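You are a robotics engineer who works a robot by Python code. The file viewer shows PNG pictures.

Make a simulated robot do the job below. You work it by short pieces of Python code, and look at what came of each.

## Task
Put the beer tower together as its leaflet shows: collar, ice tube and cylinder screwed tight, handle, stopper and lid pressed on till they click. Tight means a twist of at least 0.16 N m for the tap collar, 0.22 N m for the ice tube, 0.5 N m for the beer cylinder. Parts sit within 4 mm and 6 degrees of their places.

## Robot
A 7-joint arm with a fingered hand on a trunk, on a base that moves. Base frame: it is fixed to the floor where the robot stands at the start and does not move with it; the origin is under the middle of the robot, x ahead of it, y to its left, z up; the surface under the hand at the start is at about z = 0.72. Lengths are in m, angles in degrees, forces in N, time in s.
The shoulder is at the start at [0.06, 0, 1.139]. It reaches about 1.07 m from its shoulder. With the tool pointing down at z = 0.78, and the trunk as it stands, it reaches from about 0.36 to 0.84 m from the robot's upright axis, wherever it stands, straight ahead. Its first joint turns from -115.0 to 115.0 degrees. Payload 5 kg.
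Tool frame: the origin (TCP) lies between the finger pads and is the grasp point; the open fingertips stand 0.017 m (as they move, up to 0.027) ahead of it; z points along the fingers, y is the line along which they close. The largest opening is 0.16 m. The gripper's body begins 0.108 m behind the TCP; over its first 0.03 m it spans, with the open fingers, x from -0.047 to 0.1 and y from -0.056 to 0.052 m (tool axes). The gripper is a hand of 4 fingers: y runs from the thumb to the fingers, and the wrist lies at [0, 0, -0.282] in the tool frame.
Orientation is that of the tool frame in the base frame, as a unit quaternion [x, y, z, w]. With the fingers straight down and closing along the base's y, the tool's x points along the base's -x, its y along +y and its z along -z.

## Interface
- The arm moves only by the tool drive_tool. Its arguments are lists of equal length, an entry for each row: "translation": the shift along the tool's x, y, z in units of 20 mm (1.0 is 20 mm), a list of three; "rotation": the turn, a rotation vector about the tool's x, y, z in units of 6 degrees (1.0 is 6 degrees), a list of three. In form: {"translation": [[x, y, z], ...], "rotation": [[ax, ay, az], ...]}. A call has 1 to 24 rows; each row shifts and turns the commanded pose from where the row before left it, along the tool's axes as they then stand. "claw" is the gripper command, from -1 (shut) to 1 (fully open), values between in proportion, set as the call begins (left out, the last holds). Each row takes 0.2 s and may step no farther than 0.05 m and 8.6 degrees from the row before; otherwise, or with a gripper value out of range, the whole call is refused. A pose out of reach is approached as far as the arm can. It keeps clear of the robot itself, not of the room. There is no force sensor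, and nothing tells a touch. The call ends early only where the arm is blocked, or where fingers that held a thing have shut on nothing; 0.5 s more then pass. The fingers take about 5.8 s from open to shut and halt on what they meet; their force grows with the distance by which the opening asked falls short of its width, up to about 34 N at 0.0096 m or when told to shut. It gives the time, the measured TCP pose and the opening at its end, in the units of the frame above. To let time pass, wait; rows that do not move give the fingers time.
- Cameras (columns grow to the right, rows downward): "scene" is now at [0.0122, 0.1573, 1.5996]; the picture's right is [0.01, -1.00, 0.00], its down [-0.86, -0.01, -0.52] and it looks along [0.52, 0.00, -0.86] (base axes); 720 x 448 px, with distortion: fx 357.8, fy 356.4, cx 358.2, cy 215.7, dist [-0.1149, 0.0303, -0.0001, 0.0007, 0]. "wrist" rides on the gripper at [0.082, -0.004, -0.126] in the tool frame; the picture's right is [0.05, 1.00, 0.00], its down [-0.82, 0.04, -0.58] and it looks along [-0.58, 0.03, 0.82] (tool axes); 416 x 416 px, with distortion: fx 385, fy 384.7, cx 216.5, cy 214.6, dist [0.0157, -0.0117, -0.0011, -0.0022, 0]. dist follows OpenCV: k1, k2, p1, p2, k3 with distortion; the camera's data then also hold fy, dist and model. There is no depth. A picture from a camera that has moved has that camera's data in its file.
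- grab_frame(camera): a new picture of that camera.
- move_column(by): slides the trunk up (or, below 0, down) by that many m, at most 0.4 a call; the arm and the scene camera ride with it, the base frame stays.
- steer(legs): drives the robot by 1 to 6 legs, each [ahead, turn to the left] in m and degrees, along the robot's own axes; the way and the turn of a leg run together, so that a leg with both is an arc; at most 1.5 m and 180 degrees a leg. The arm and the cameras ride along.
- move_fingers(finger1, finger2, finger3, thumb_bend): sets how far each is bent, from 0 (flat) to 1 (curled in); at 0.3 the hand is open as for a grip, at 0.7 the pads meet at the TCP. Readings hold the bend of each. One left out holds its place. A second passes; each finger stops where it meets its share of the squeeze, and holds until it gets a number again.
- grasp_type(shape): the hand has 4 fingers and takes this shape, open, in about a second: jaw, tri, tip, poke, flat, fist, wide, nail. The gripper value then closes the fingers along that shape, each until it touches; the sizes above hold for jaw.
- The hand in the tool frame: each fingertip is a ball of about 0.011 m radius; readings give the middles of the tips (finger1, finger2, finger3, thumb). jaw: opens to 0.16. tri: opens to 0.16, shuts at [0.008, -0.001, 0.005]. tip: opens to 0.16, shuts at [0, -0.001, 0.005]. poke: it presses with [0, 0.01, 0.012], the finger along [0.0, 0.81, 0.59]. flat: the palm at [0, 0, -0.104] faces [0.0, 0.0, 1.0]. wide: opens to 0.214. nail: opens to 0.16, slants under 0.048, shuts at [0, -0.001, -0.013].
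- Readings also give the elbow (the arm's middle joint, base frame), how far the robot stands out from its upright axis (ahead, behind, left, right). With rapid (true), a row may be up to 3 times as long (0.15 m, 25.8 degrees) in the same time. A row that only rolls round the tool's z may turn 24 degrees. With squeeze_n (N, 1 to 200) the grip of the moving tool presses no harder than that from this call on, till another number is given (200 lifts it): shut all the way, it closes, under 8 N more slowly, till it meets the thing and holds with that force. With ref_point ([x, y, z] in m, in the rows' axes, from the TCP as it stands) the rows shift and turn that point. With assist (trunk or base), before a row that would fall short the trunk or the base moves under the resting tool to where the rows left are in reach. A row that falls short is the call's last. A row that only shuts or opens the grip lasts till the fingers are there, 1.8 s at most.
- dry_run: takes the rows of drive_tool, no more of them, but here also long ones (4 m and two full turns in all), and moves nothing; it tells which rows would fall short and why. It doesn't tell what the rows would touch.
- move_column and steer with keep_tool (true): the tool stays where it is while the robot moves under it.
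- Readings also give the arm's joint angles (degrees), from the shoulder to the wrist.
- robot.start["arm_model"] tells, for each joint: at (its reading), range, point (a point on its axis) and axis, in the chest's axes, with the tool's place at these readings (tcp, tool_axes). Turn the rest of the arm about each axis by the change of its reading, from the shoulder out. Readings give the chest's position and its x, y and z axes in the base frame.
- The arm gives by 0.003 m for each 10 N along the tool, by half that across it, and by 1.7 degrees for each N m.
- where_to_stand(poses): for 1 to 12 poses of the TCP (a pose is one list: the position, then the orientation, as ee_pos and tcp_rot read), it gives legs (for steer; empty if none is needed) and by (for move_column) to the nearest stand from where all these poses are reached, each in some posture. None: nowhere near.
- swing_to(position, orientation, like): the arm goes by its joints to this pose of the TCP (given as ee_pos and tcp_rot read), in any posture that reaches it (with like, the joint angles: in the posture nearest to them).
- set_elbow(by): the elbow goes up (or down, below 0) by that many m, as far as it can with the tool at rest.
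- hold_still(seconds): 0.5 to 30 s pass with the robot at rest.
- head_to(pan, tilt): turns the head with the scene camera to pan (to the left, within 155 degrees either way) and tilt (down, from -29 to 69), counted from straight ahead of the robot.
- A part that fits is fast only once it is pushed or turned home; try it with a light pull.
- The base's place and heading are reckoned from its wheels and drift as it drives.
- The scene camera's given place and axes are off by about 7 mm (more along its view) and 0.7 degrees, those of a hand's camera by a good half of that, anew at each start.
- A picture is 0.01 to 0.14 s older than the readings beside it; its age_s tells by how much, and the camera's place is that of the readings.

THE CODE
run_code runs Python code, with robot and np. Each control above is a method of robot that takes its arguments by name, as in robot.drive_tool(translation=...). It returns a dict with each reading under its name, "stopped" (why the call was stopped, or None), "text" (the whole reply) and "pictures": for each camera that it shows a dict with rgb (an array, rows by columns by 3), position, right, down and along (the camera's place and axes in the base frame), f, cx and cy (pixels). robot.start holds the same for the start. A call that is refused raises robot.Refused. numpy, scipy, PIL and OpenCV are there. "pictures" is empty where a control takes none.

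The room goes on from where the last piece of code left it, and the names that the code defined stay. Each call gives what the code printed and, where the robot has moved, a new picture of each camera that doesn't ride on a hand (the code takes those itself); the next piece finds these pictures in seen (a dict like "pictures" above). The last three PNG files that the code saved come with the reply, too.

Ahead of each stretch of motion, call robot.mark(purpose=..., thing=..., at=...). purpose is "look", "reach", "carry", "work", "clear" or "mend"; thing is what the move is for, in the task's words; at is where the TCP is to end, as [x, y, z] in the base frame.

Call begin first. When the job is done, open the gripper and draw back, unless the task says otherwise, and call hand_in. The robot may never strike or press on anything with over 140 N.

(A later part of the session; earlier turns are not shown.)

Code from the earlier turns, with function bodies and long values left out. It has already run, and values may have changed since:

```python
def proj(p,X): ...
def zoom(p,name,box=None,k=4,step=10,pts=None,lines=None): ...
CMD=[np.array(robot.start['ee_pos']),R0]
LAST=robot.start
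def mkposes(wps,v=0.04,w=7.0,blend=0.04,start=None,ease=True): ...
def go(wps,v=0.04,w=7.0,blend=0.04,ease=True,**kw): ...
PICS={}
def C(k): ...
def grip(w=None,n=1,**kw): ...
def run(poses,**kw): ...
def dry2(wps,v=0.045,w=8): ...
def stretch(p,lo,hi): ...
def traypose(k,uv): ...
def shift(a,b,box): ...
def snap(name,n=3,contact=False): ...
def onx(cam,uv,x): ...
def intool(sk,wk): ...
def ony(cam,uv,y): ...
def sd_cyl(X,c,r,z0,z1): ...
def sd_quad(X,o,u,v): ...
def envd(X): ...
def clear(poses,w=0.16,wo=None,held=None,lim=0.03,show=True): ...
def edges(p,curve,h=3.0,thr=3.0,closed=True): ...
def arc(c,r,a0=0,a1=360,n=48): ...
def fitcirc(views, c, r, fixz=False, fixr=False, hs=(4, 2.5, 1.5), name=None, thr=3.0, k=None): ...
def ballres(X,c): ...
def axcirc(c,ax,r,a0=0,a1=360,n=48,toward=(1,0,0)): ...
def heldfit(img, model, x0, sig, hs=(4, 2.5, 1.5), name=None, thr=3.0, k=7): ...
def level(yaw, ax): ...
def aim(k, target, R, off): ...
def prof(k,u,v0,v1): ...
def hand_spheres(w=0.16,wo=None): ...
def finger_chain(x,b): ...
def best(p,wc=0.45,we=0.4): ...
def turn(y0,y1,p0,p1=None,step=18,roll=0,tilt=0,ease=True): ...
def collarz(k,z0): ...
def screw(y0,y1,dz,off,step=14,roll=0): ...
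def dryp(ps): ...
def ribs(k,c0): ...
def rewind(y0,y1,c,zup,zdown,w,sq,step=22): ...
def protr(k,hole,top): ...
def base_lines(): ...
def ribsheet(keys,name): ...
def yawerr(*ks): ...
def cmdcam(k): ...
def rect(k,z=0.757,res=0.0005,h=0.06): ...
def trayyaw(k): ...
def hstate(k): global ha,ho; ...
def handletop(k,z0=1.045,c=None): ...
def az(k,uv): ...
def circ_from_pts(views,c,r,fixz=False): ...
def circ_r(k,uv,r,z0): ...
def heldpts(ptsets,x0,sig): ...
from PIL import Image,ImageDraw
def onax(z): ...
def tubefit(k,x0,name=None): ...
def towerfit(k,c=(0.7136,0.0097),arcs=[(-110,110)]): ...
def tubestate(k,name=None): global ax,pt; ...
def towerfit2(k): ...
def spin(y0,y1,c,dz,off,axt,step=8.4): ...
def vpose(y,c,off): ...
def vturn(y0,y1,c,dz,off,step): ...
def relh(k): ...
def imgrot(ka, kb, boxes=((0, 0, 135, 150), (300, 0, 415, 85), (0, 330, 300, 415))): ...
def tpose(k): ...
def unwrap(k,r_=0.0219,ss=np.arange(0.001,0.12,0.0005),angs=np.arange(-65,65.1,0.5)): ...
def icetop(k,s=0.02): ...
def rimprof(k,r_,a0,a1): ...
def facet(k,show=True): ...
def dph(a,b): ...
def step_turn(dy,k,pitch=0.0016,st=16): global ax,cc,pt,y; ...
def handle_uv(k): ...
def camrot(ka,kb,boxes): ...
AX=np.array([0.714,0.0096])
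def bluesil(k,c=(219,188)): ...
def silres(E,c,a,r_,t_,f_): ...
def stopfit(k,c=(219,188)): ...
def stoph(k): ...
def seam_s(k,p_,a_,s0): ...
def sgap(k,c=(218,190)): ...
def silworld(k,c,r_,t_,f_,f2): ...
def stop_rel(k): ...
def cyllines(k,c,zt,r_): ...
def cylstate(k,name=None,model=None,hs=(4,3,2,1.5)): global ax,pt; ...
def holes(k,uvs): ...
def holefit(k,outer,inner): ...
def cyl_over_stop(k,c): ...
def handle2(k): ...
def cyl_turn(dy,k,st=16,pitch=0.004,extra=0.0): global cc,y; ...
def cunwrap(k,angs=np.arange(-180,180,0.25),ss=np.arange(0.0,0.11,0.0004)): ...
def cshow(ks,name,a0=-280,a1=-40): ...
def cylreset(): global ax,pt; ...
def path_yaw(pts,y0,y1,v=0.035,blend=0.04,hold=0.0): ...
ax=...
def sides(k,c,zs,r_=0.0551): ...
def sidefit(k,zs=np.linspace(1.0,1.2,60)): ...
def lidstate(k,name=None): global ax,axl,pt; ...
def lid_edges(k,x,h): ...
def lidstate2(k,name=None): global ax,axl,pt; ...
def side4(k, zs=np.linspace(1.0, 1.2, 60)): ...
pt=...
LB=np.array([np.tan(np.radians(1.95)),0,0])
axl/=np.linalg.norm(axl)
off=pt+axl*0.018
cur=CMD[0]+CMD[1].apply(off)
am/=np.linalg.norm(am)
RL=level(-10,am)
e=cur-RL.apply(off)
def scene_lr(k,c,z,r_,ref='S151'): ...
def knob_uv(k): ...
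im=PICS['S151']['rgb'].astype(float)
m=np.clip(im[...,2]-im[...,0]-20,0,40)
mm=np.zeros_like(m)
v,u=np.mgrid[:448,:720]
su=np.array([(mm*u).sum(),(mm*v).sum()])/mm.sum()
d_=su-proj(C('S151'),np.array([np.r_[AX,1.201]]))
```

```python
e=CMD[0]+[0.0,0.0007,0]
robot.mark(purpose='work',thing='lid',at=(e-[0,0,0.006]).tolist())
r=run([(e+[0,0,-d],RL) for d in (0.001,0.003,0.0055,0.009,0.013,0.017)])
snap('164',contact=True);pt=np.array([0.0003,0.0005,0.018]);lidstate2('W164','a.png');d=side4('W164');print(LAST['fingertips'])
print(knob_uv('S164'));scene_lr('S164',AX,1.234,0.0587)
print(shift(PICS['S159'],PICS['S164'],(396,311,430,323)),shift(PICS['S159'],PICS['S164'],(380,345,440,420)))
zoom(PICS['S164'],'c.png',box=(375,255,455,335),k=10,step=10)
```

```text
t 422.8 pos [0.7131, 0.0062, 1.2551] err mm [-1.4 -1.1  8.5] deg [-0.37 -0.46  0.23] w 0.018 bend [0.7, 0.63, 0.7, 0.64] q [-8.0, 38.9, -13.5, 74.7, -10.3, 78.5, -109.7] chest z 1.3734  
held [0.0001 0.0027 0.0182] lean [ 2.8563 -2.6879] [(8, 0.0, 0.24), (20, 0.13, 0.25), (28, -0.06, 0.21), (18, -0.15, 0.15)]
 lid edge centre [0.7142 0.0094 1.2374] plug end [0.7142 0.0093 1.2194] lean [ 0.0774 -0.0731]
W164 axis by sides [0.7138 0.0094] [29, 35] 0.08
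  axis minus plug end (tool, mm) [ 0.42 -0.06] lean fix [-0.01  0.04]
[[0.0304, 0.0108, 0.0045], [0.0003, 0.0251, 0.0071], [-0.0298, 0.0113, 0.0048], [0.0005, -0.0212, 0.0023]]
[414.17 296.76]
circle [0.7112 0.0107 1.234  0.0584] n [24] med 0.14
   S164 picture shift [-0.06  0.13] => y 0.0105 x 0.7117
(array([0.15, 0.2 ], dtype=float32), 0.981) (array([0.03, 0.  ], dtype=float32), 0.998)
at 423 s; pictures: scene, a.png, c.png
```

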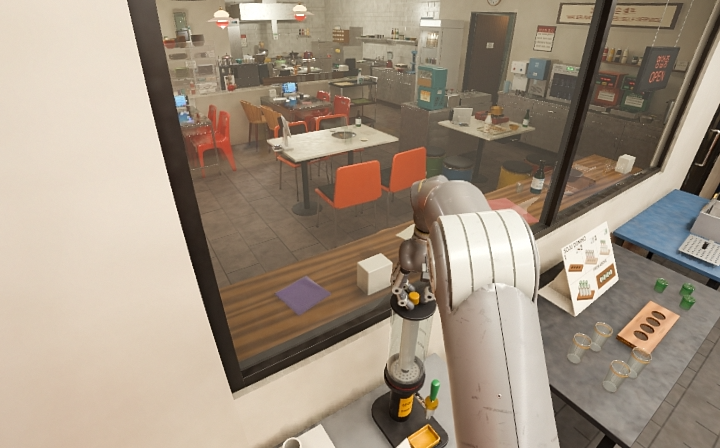

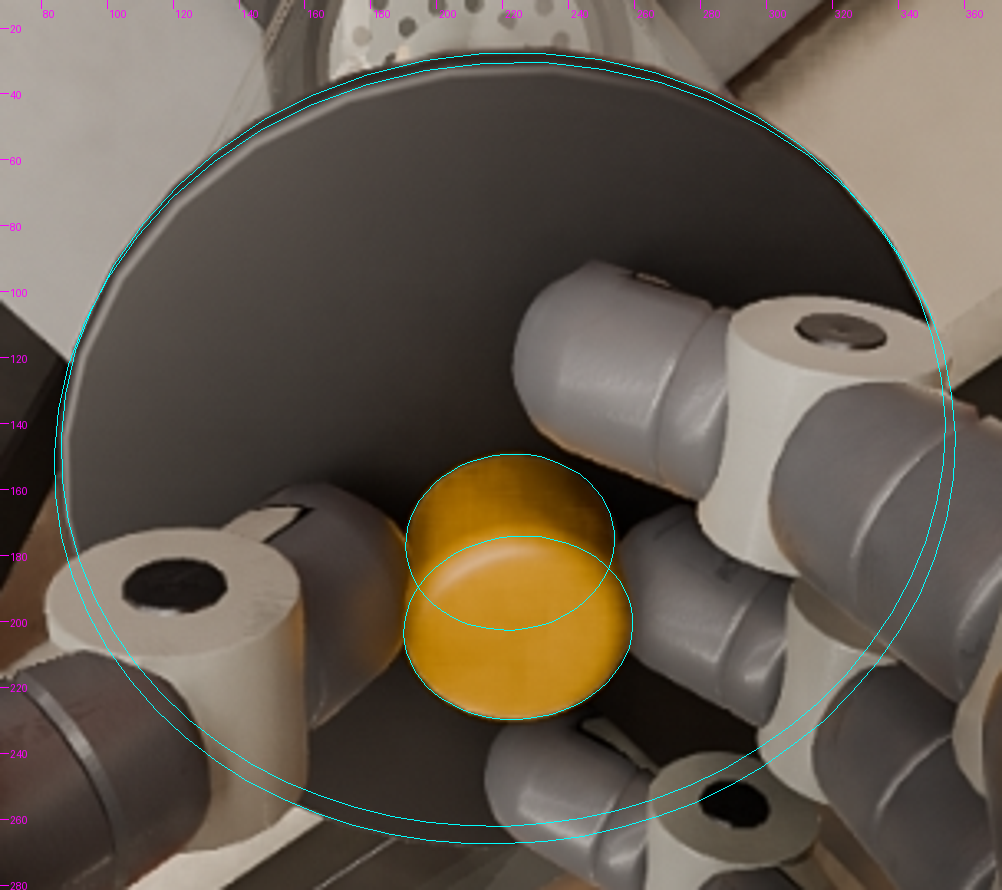

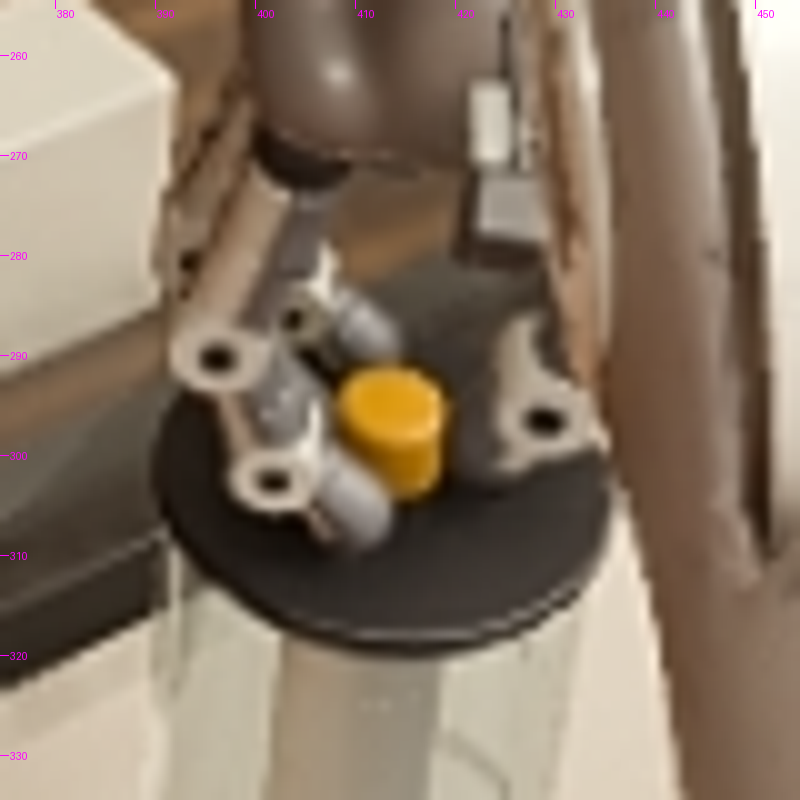

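```python
e=CMD[0].copy()
r=run([(e+[0,0,d],RL) for d in (0.003,0.006)])
grip(0.034)
r=run([(e+[0,0.0015,d],RL) for d in (0.009,0.012)])
snap('165');pt=np.array([0.0003,0.0,0.021]);lidstate2('W165');print(knob_uv('S165'))
grip(0.022,squeeze_n=2)
snap('166',contact=True);lidstate2('W166');print(knob_uv('S166'))
A=np.concatenate([PICS['W165']['rgb'][80:290,60:370],PICS['W166']['rgb'][80:290,60:370]],1)
Image.fromarray(np.clip(255*(A/255.)**0.7,0,255).astype(np.uint8)).resize((1550,525),Image.BICUBIC).save('a.png')
```

```text
t 423.7 pos [0.7123, 0.0066, 1.2564] err mm [-2.2 -0.7  3.8] deg [-0.13 -0.25  0.24] w 0.0169 bend [0.7, 0.63, 0.7, 0.65] q [-7.9, 38.9, -13.5, 74.5, -10.4, 79.0, -109.8] chest z 1.3731  
t 425.2 pos [0.713, 0.0113, 1.2564] err mm [-1.5  4.   3.8] deg [-0.13 -0.25  0.24] w 0.0372 bend [0.62, 0.61, 0.62, 0.6] q [-8.1, 39.0, -13.4, 74.4, -10.3, 79.0, -109.7] chest z 1.3744  
  tips [[0.0308, 0.0267, 0.006], [0.0, 0.0275, 0.0062], [-0.0307, 0.0267, 0.0059], [-0.0003, -0.0316, 0.0026]]
t 426.1 pos [0.7127, 0.0108, 1.2591] err mm [-1.8  2.   0.5] deg [-0.1  -0.02  0.13] w 0.0401 bend [0.62, 0.61, 0.62, 0.58] q [-9.1, 39.0, -15.2, 74.2, -9.4, 79.8, -110.6] chest z 1.3741  
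held [-0.0003 -0.0011  0.0213] lean [ 2.3288 -3.0955] [(11, -0.06, 0.24), (24, 0.17, 0.29), (28, -0.11, 0.18), (18, -0.23, 0.23)]
 lid edge centre [0.7146 0.0099 1.2375] plug end [0.7146 0.0099 1.2195] lean [ 0.0714 -0.2438]
[413.75 297.01]
t 427.9 pos [0.7134, 0.0092, 1.2586] err mm [-1.1  0.4 -0. ] deg [ 0.12 -0.04  0.13] w 0.0236 bend [0.66, 0.64, 0.66, 0.62] q [-8.9, 39.0, -15.0, 74.3, -9.2, 79.6, -110.7] chest z 1.3748  
  tips [[0.0297, 0.0189, 0.0057], [0.0007, 0.0222, 0.0073], [-0.03, 0.018, 0.006], [-0.0004, -0.0261, 0.0033]]
held [-0.0001 -0.0011  0.0201] lean [ 2.3194 -3.2566] [(8, -0.06, 0.21), (25, 0.17, 0.29), (28, -0.1, 0.19), (18, -0.28, 0.28)]
 lid edge centre [0.7137 0.0084 1.2377] plug end [0.7137 0.0083 1.2197] lean [ 0.0548 -0.3255]
[414.02 297.1 ]
at 428 s; pictures: scene, a.png
```

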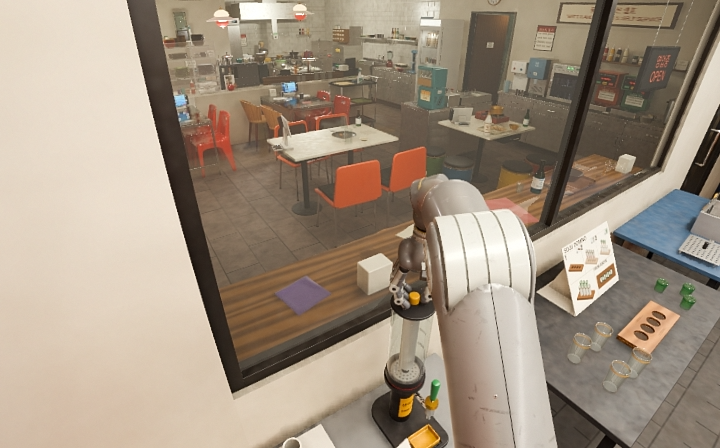

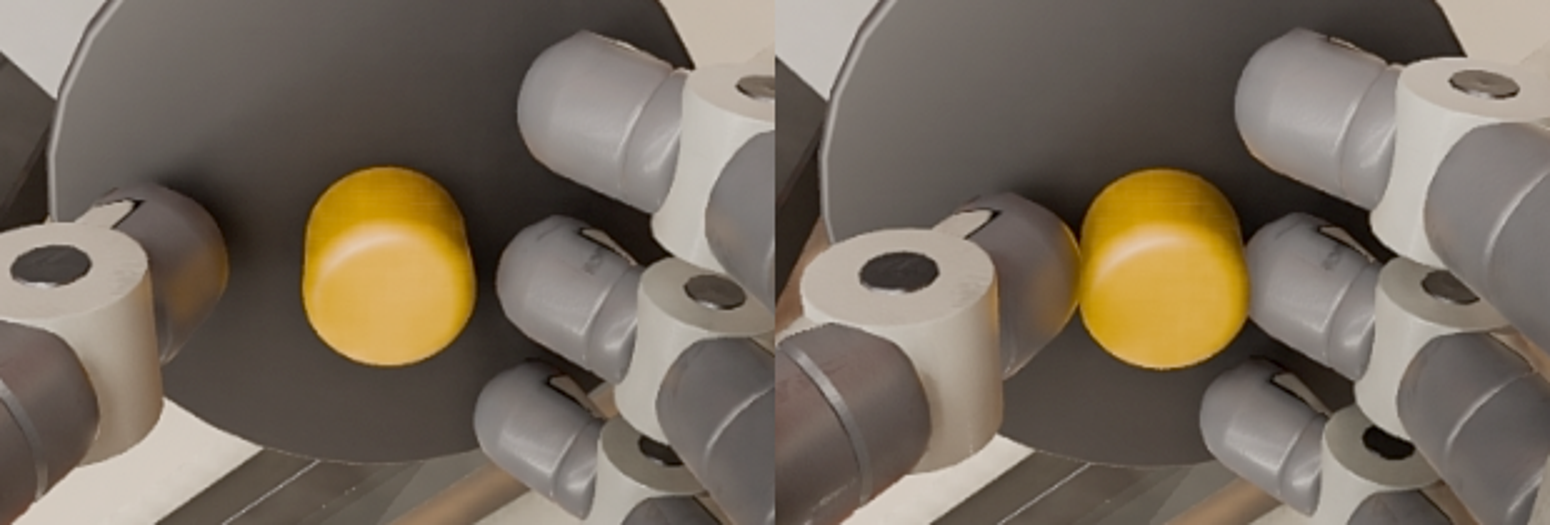

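```python
e=CMD[0].copy()
r=run([(e+[0,0,d],RL) for d in (0.0015,0.003,0.005)])
snap('167',contact=True);pt=np.array([0.0,-0.001,0.0225]);lidstate2('W167');print(knob_uv('S167'),LAST['fingertips'])
print(shift(PICS['S166'],PICS['S167'],(396,311,430,323)),shift(PICS['S166'],PICS['S167'],(380,345,440,420)),shift(PICS['S166'],PICS['S167'],(385,255,408,295)))
A=np.concatenate([PICS['W166']['rgb'][80:290,60:370],PICS['W167']['rgb'][80:290,60:370]],1)
Image.fromarray(np.clip(255*(A/255.)**0.7,0,255).astype(np.uint8)).resize((1550,525),Image.BICUBIC).save('a.png')
```

```text
t 428.8 pos [0.7148, 0.0085, 1.2628] err mm [ 0.3 -0.3 -0.8] deg [ 0.12 -0.04  0.13] w 0.0232 bend [0.66, 0.64, 0.66, 0.63] q [-8.9, 38.8, -15.1, 74.0, -9.5, 80.2, -110.9] chest z 1.3748  
held [ 0.0006 -0.0007  0.0242] lean [ 2.2915 -3.2886] [(9, -0.23, 0.33), (26, 0.06, 0.21), (28, -0.09, 0.19), (18, -0.23, 0.23)]
 lid edge centre [0.7143 0.0093 1.2389] plug end [0.7144 0.0091 1.2209] lean [ 0.1859 -0.3675]
[414.13 297.16] [[0.0297, 0.0189, 0.0057], [0.0003, 0.0226, 0.007], [-0.03, 0.018, 0.006], [-0.0002, -0.0259, 0.0044]]
(array([-0.01,  0.01], dtype=float32), 0.999) (array([-0.01,  0.02], dtype=float32), 0.999) (array([ 0.29, -1.11], dtype=float32), 0.944)
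at 429 s; pictures: scene, a.png
```

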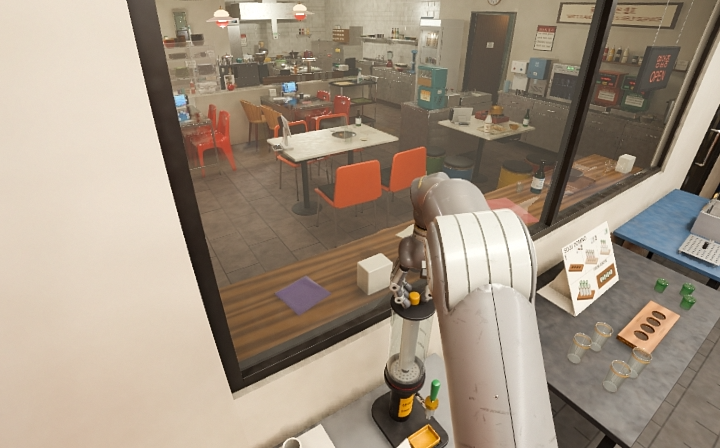

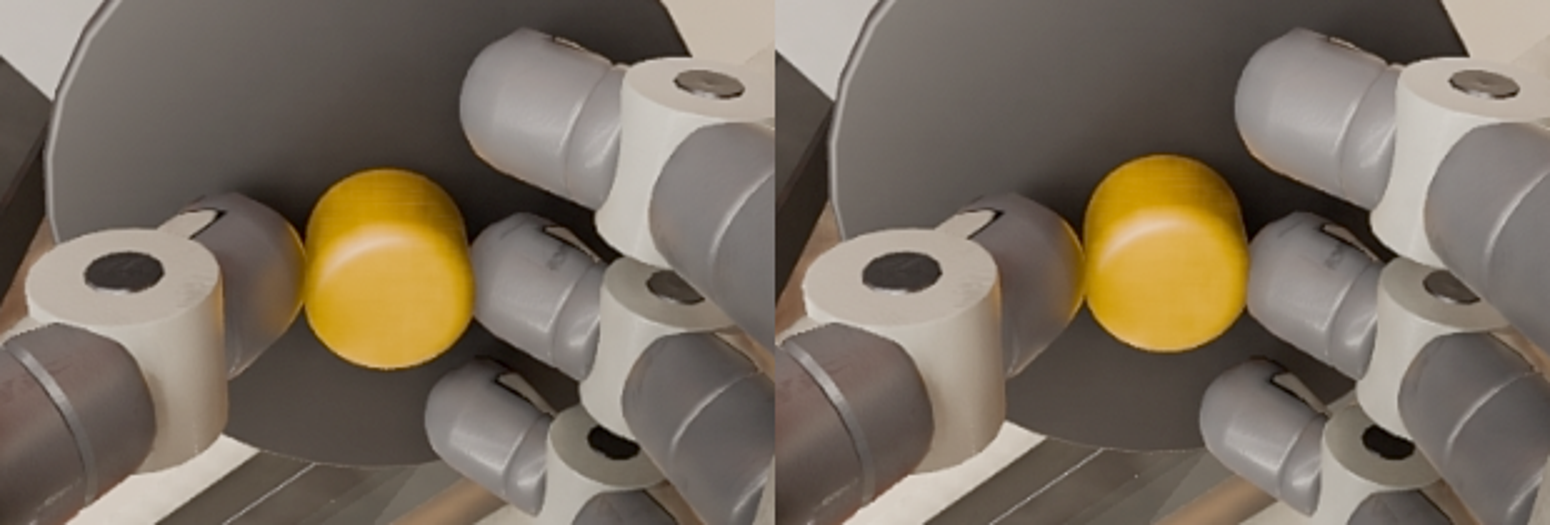

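```python
def edge_u(k,v0,v1,u0,u1):
    g=PICS[k]['rgb'].astype(float).mean(2)[v0:v1,u0:u1];hi=g[:,:2].mean(1,keepdims=True);lo=g[:,-2:].mean(1,keepdims=True);return u0+((g-lo)/(hi-lo)).sum(1).mean()
def edge_v(k,v0,v1,u0,u1):
    g=PICS[k]['rgb'].astype(float).mean(2)[v0:v1,u0:u1].T;lo=g[:,:2].mean(1,keepdims=True);hi=g[:,-2:].mean(1,keepdims=True);return v1-((g-lo)/(hi-lo)).sum(1).mean()
for k in ('S158','S159','S160','S163','S164','S165','S166','S167'):
    s=shift(PICS['S167'],PICS[k],(384,322,432,400))[0]
    print(k,'left edge',round(edge_u(k,300,305,385,395)-s[0],2),'near edge',round(edge_v(k,313,324,406,417)-s[1],2),s)
```

```text
S158 left edge 390.18 near edge 319.84 [-0.1  -0.01]
S159 left edge 390.39 near edge 319.84 [-0.18 -0.05]
S160 left edge 390.04 near edge 318.4 [-0.06  0.02]
S163 left edge 390.51 near edge 318.38 [-0.07  0.03]
S164 left edge 390.12 near edge 320.12 [-0.17 -0.05]
S165 left edge 377.23 near edge 320.26 [-0.08 -0.08]
S166 left edge 399.67 near edge 320.16 [ 0.02 -0.02]
S167 left edge 389.04 near edge 320.21 [-0.  0.]
at 429 s; pictures: none, as the robot has not moved
```

```python
p=CMD[0].copy(); Rr=CMD[1]
W=[(p+[0,0,0.06],Rr),(np.array([0.58,-0.15,1.33]),Rr)]
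dry2(W)
```

```text
6 rows: every row is in reach
fingertips at the last pose, as now bent (base frame): [[0.553, -0.126, 1.324], [0.584, -0.127, 1.323], [0.612, -0.137, 1.324], [0.575, -0.175, 1.323]]
at 429 s; pictures: scene
```

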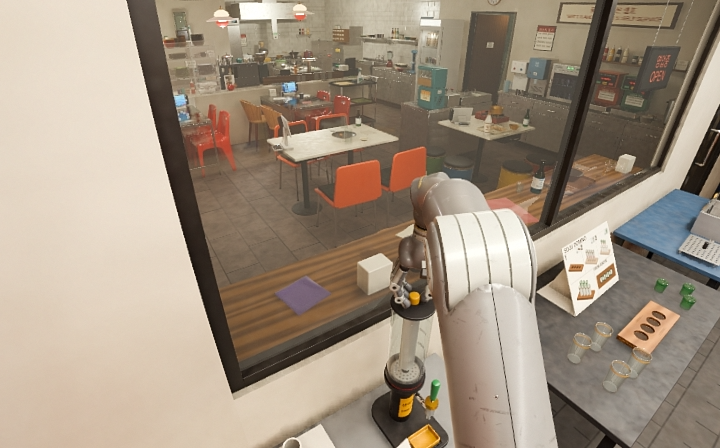

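```python
clear(mkposes(W,0.03,7,0.02),w=0.06)
robot.mark(purpose='clear',thing='lid',at=[0.58,-0.15,1.33])
r=grip(0.06)
if r['gripper_width']>0.05:
    go(W,v=0.025,blend=0.02)
    snap('168')
print(LAST['text'])
```

```text
clear: {'tube': (24, 0, [0, -43, 4])}
t 430.0 pos [0.7136, 0.0098, 1.2634] err mm [-0.9  1.  -0.2] deg [ 0.12 -0.04  0.13] w 0.0593 bend [0.55, 0.55, 0.55, 0.55] q [-9.0, 38.7, -15.1, 74.1, -9.6, 80.3, -110.9] chest z 1.3748  
  tips [[0.0296, 0.0409, 0.0057], [-0.0005, 0.0402, 0.0056], [-0.0295, 0.0396, 0.0054], [0.0007, -0.0434, 0.0041]]
t 433.0 pos [0.5796, -0.1506, 1.3297] err mm [-0.4 -0.6 -0.3] deg [ 0.1  -0.26  0.12] w 0.0596 bend [0.55, 0.55, 0.55, 0.55] q [3.4, 19.7, -18.0, 94.0, -12.9, 79.9, -127.1] chest z 1.3748  
time: 433.0
ee_pos: [0.5796, -0.1506, 1.3297]
tcp_rot: [0.086, 0.996, 0.026, 0.008]
gripper_width: 0.0596
shape: jaw
bend: [0.55, 0.55, 0.55, 0.55]
fingertips: [[0.0296, 0.0409, 0.0057], [0.0003, 0.0405, 0.006], [-0.0295, 0.0396, 0.0054], [0.0007, -0.0434, 0.0041]]
joint angles: [3.4, 19.7, -18.0, 94.0, -12.9, 79.9, -127.1]
elbow: [0.2241, -0.023, 1.726]
joints allow a turn about the tool's z of: [360.0, -50.0]
trunk travel left (down, up): [-0.983, 0.007]
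robot x, y, heading: [0.0002, 0.0005, -0.2]
stands out: [0.641, 0.302, 0.345, 0.345]
chest position: [-0.0003, -0.0009, 1.3748]
chest axes: [[1.0, 0.0, -0.0001], [0.0, 1.0, 0.0], [0.0001, 0.0, 1.0]]
head pan, tilt: [0.1, 29.1]
at 433 s; pictures: scene
```

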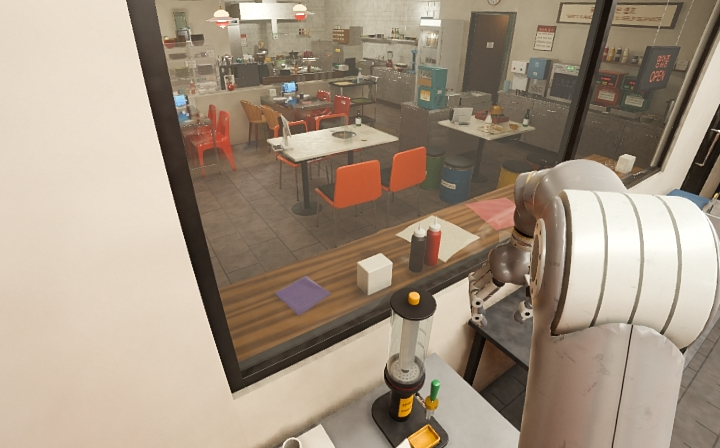

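```python
zoom(PICS['S168'],'a.png',(350,270,470,448),5,20)
print(shift(PICS['S167'],PICS['S168'],(396,311,430,323)))
from PIL import Image
Image.fromarray(PICS['W168']['rgb']).resize((832,832),Image.LANCZOS).save('b.png')
```

```text
(array([-0.24, -0.05], dtype=float32), 0.985)
at 433 s; pictures: a.png, b.png
```

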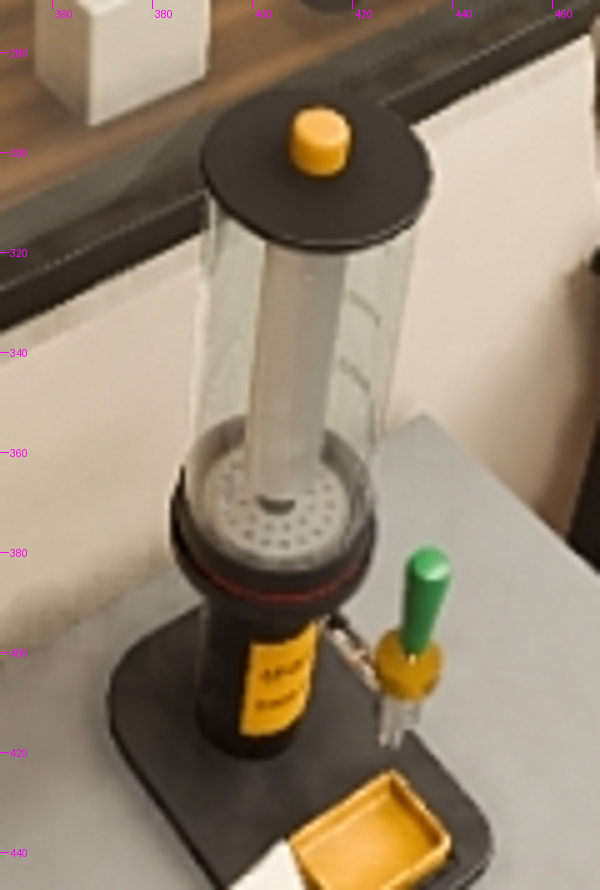

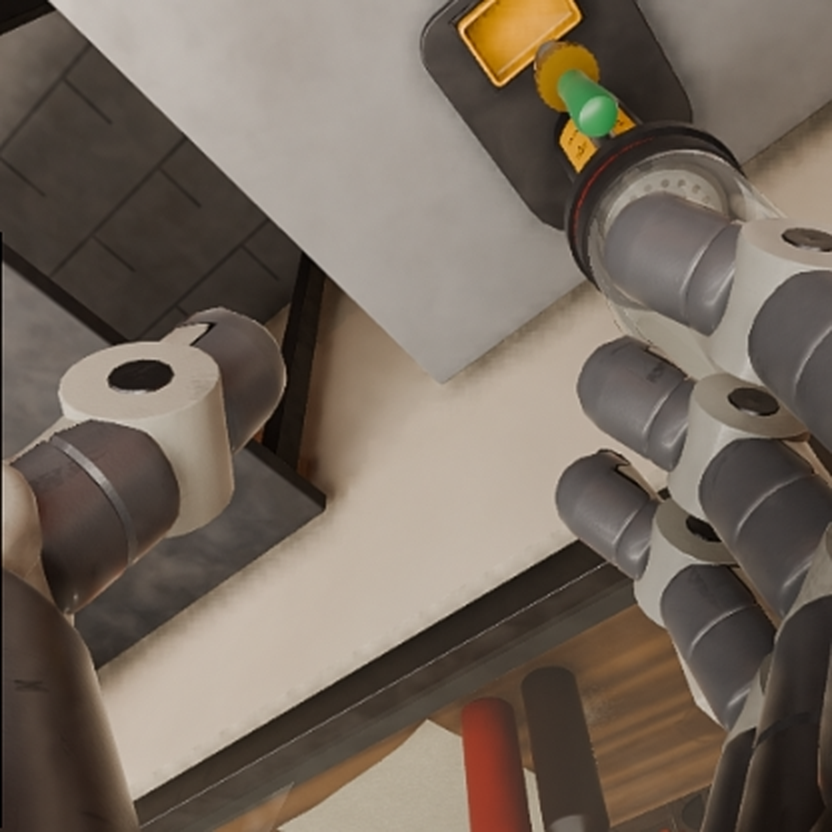

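```python
ks=[k for k in PICS if k.startswith('S')]
for k in ks[-22:]:
    print(k,np.round(PICS[k]['along'],2),np.round(PICS[k]['position'],2))
kk=[k for k in ks if PICS[k]['along'][2]<-0.65][-1]
print(kk)
Image.fromarray(PICS[kk]['rgb']).resize((1440,896),Image.LANCZOS).save('a.png')
Image.fromarray(robot.start['pictures']['scene']['rgb']).resize((1440,896),Image.LANCZOS).save('b.png')
```

```text
S148 [ 0.87  0.   -0.49] [0.04 0.16 1.88]
S149 [ 0.87  0.   -0.49] [0.04 0.16 1.88]
S150 [ 0.87  0.   -0.49] [0.04 0.16 1.88]
S151 [ 0.87  0.   -0.49] [0.04 0.16 1.88]
S152 [ 0.87  0.   -0.49] [0.04 0.16 1.88]
S153 [ 0.87  0.   -0.49] [0.04 0.16 1.88]
S154 [ 0.87  0.   -0.49] [0.04 0.16 1.88]
S155 [ 0.87  0.   -0.49] [0.04 0.16 1.88]
S156 [ 0.87  0.   -0.49] [0.04 0.16 1.88]
S157 [ 0.87  0.   -0.49] [0.04 0.16 1.88]
S158 [ 0.87  0.   -0.49] [0.04 0.16 1.88]
S159 [ 0.87  0.   -0.49] [0.04 0.16 1.88]
S160 [ 0.87  0.   -0.49] [0.04 0.16 1.88]
S161 [ 0.87  0.   -0.49] [0.04 0.16 1.88]
S162 [ 0.87  0.   -0.49] [0.04 0.16 1.88]
S163 [ 0.87  0.   -0.49] [0.04 0.16 1.88]
Stmp [ 0.87  0.   -0.49] [0.04 0.16 1.88]
S164 [ 0.87  0.   -0.49] [0.04 0.16 1.88]
S165 [ 0.87  0.   -0.49] [0.04 0.16 1.88]
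S166 [ 0.87  0.   -0.49] [0.04 0.16 1.88]
S167 [ 0.87  0.   -0.49] [0.04 0.16 1.88]
S168 [ 0.87  0.   -0.49] [0.04 0.16 1.88]
S139
at 433 s; pictures: a.png, b.png
```

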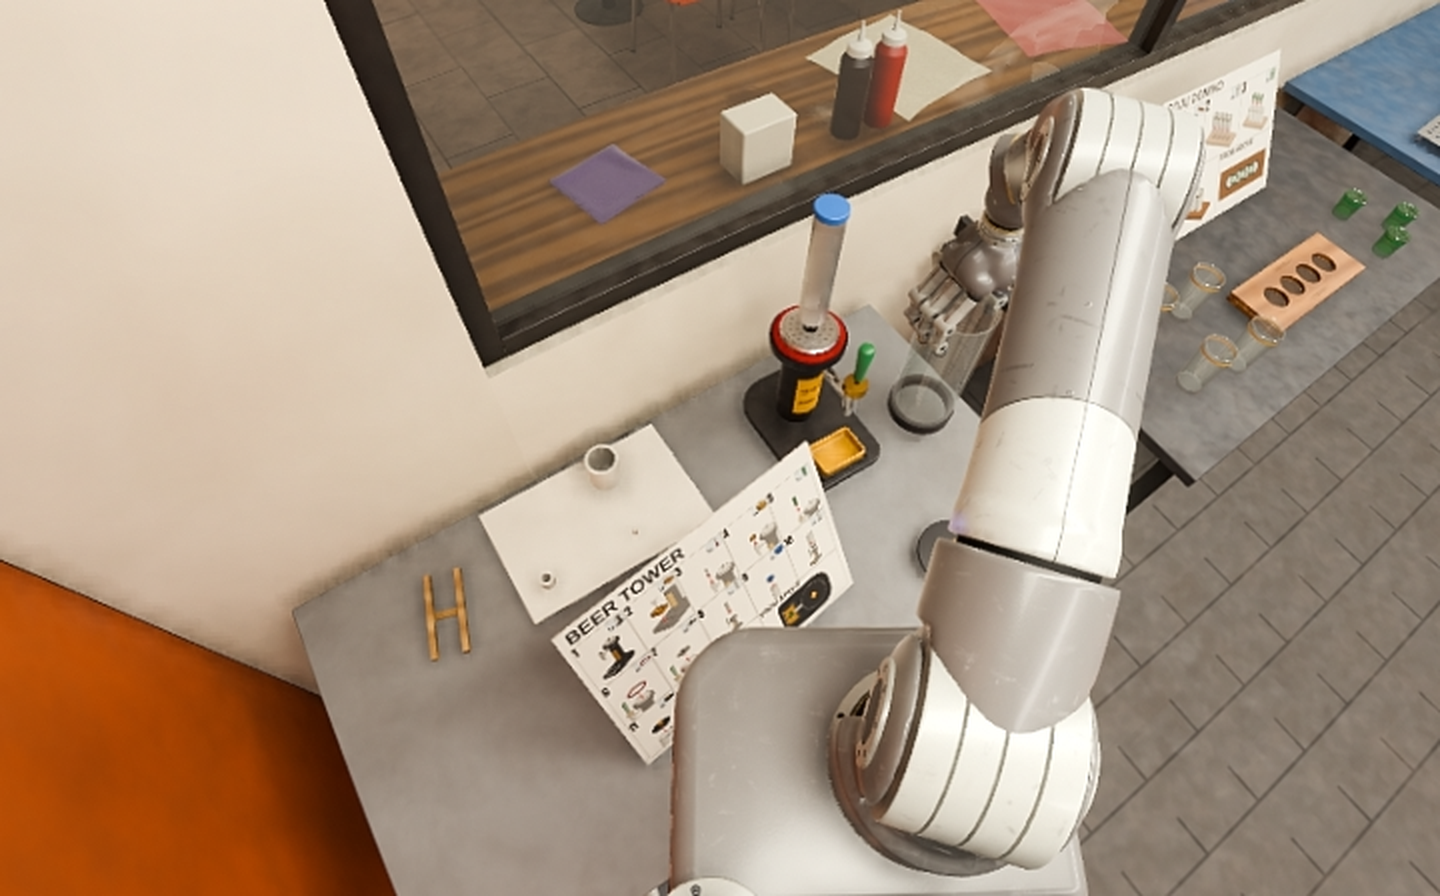

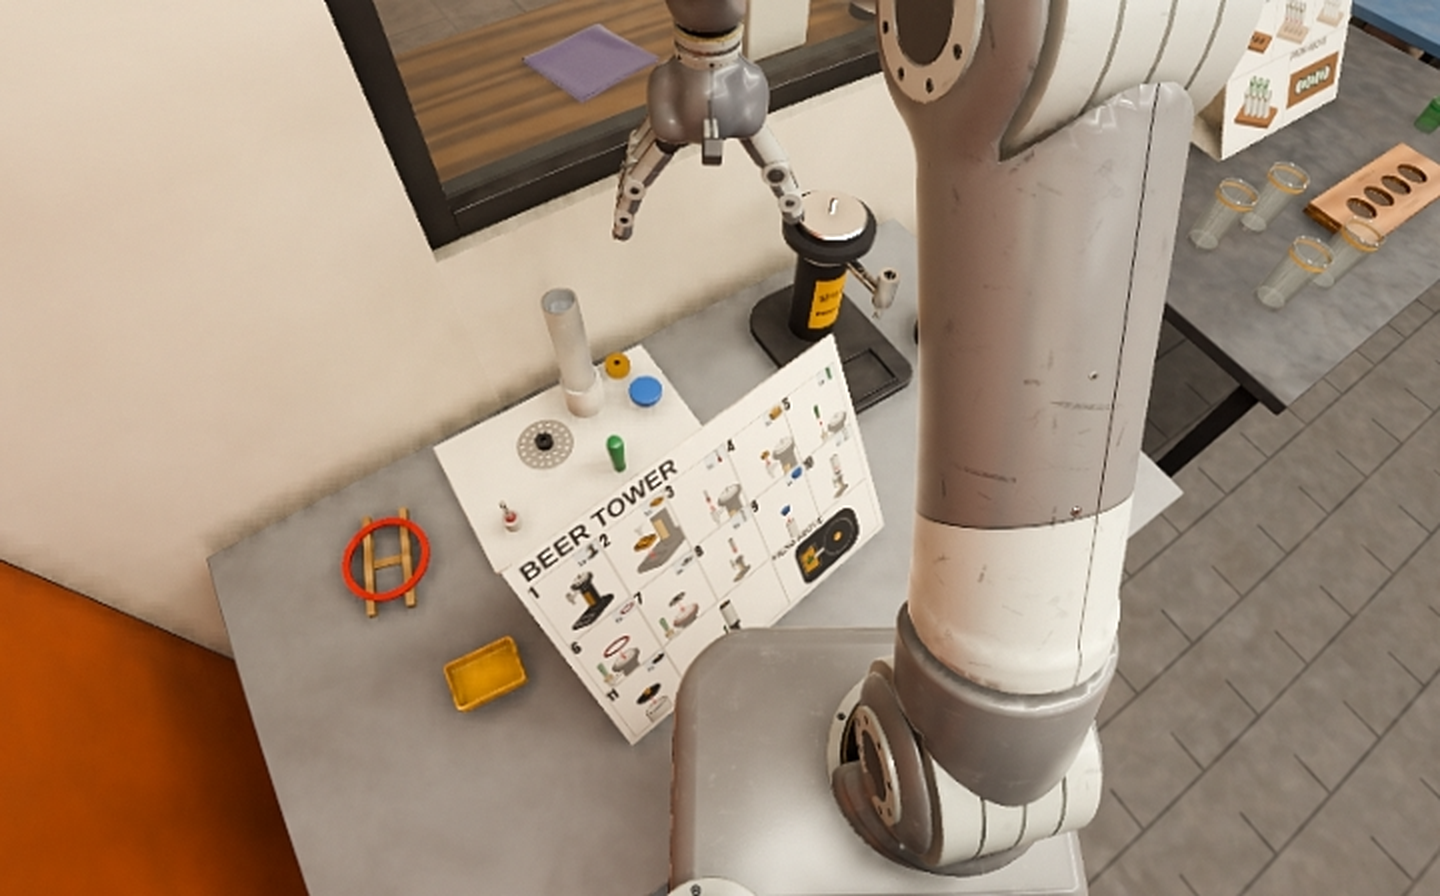

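Request:
hand_in()

```text
Handed in.
```

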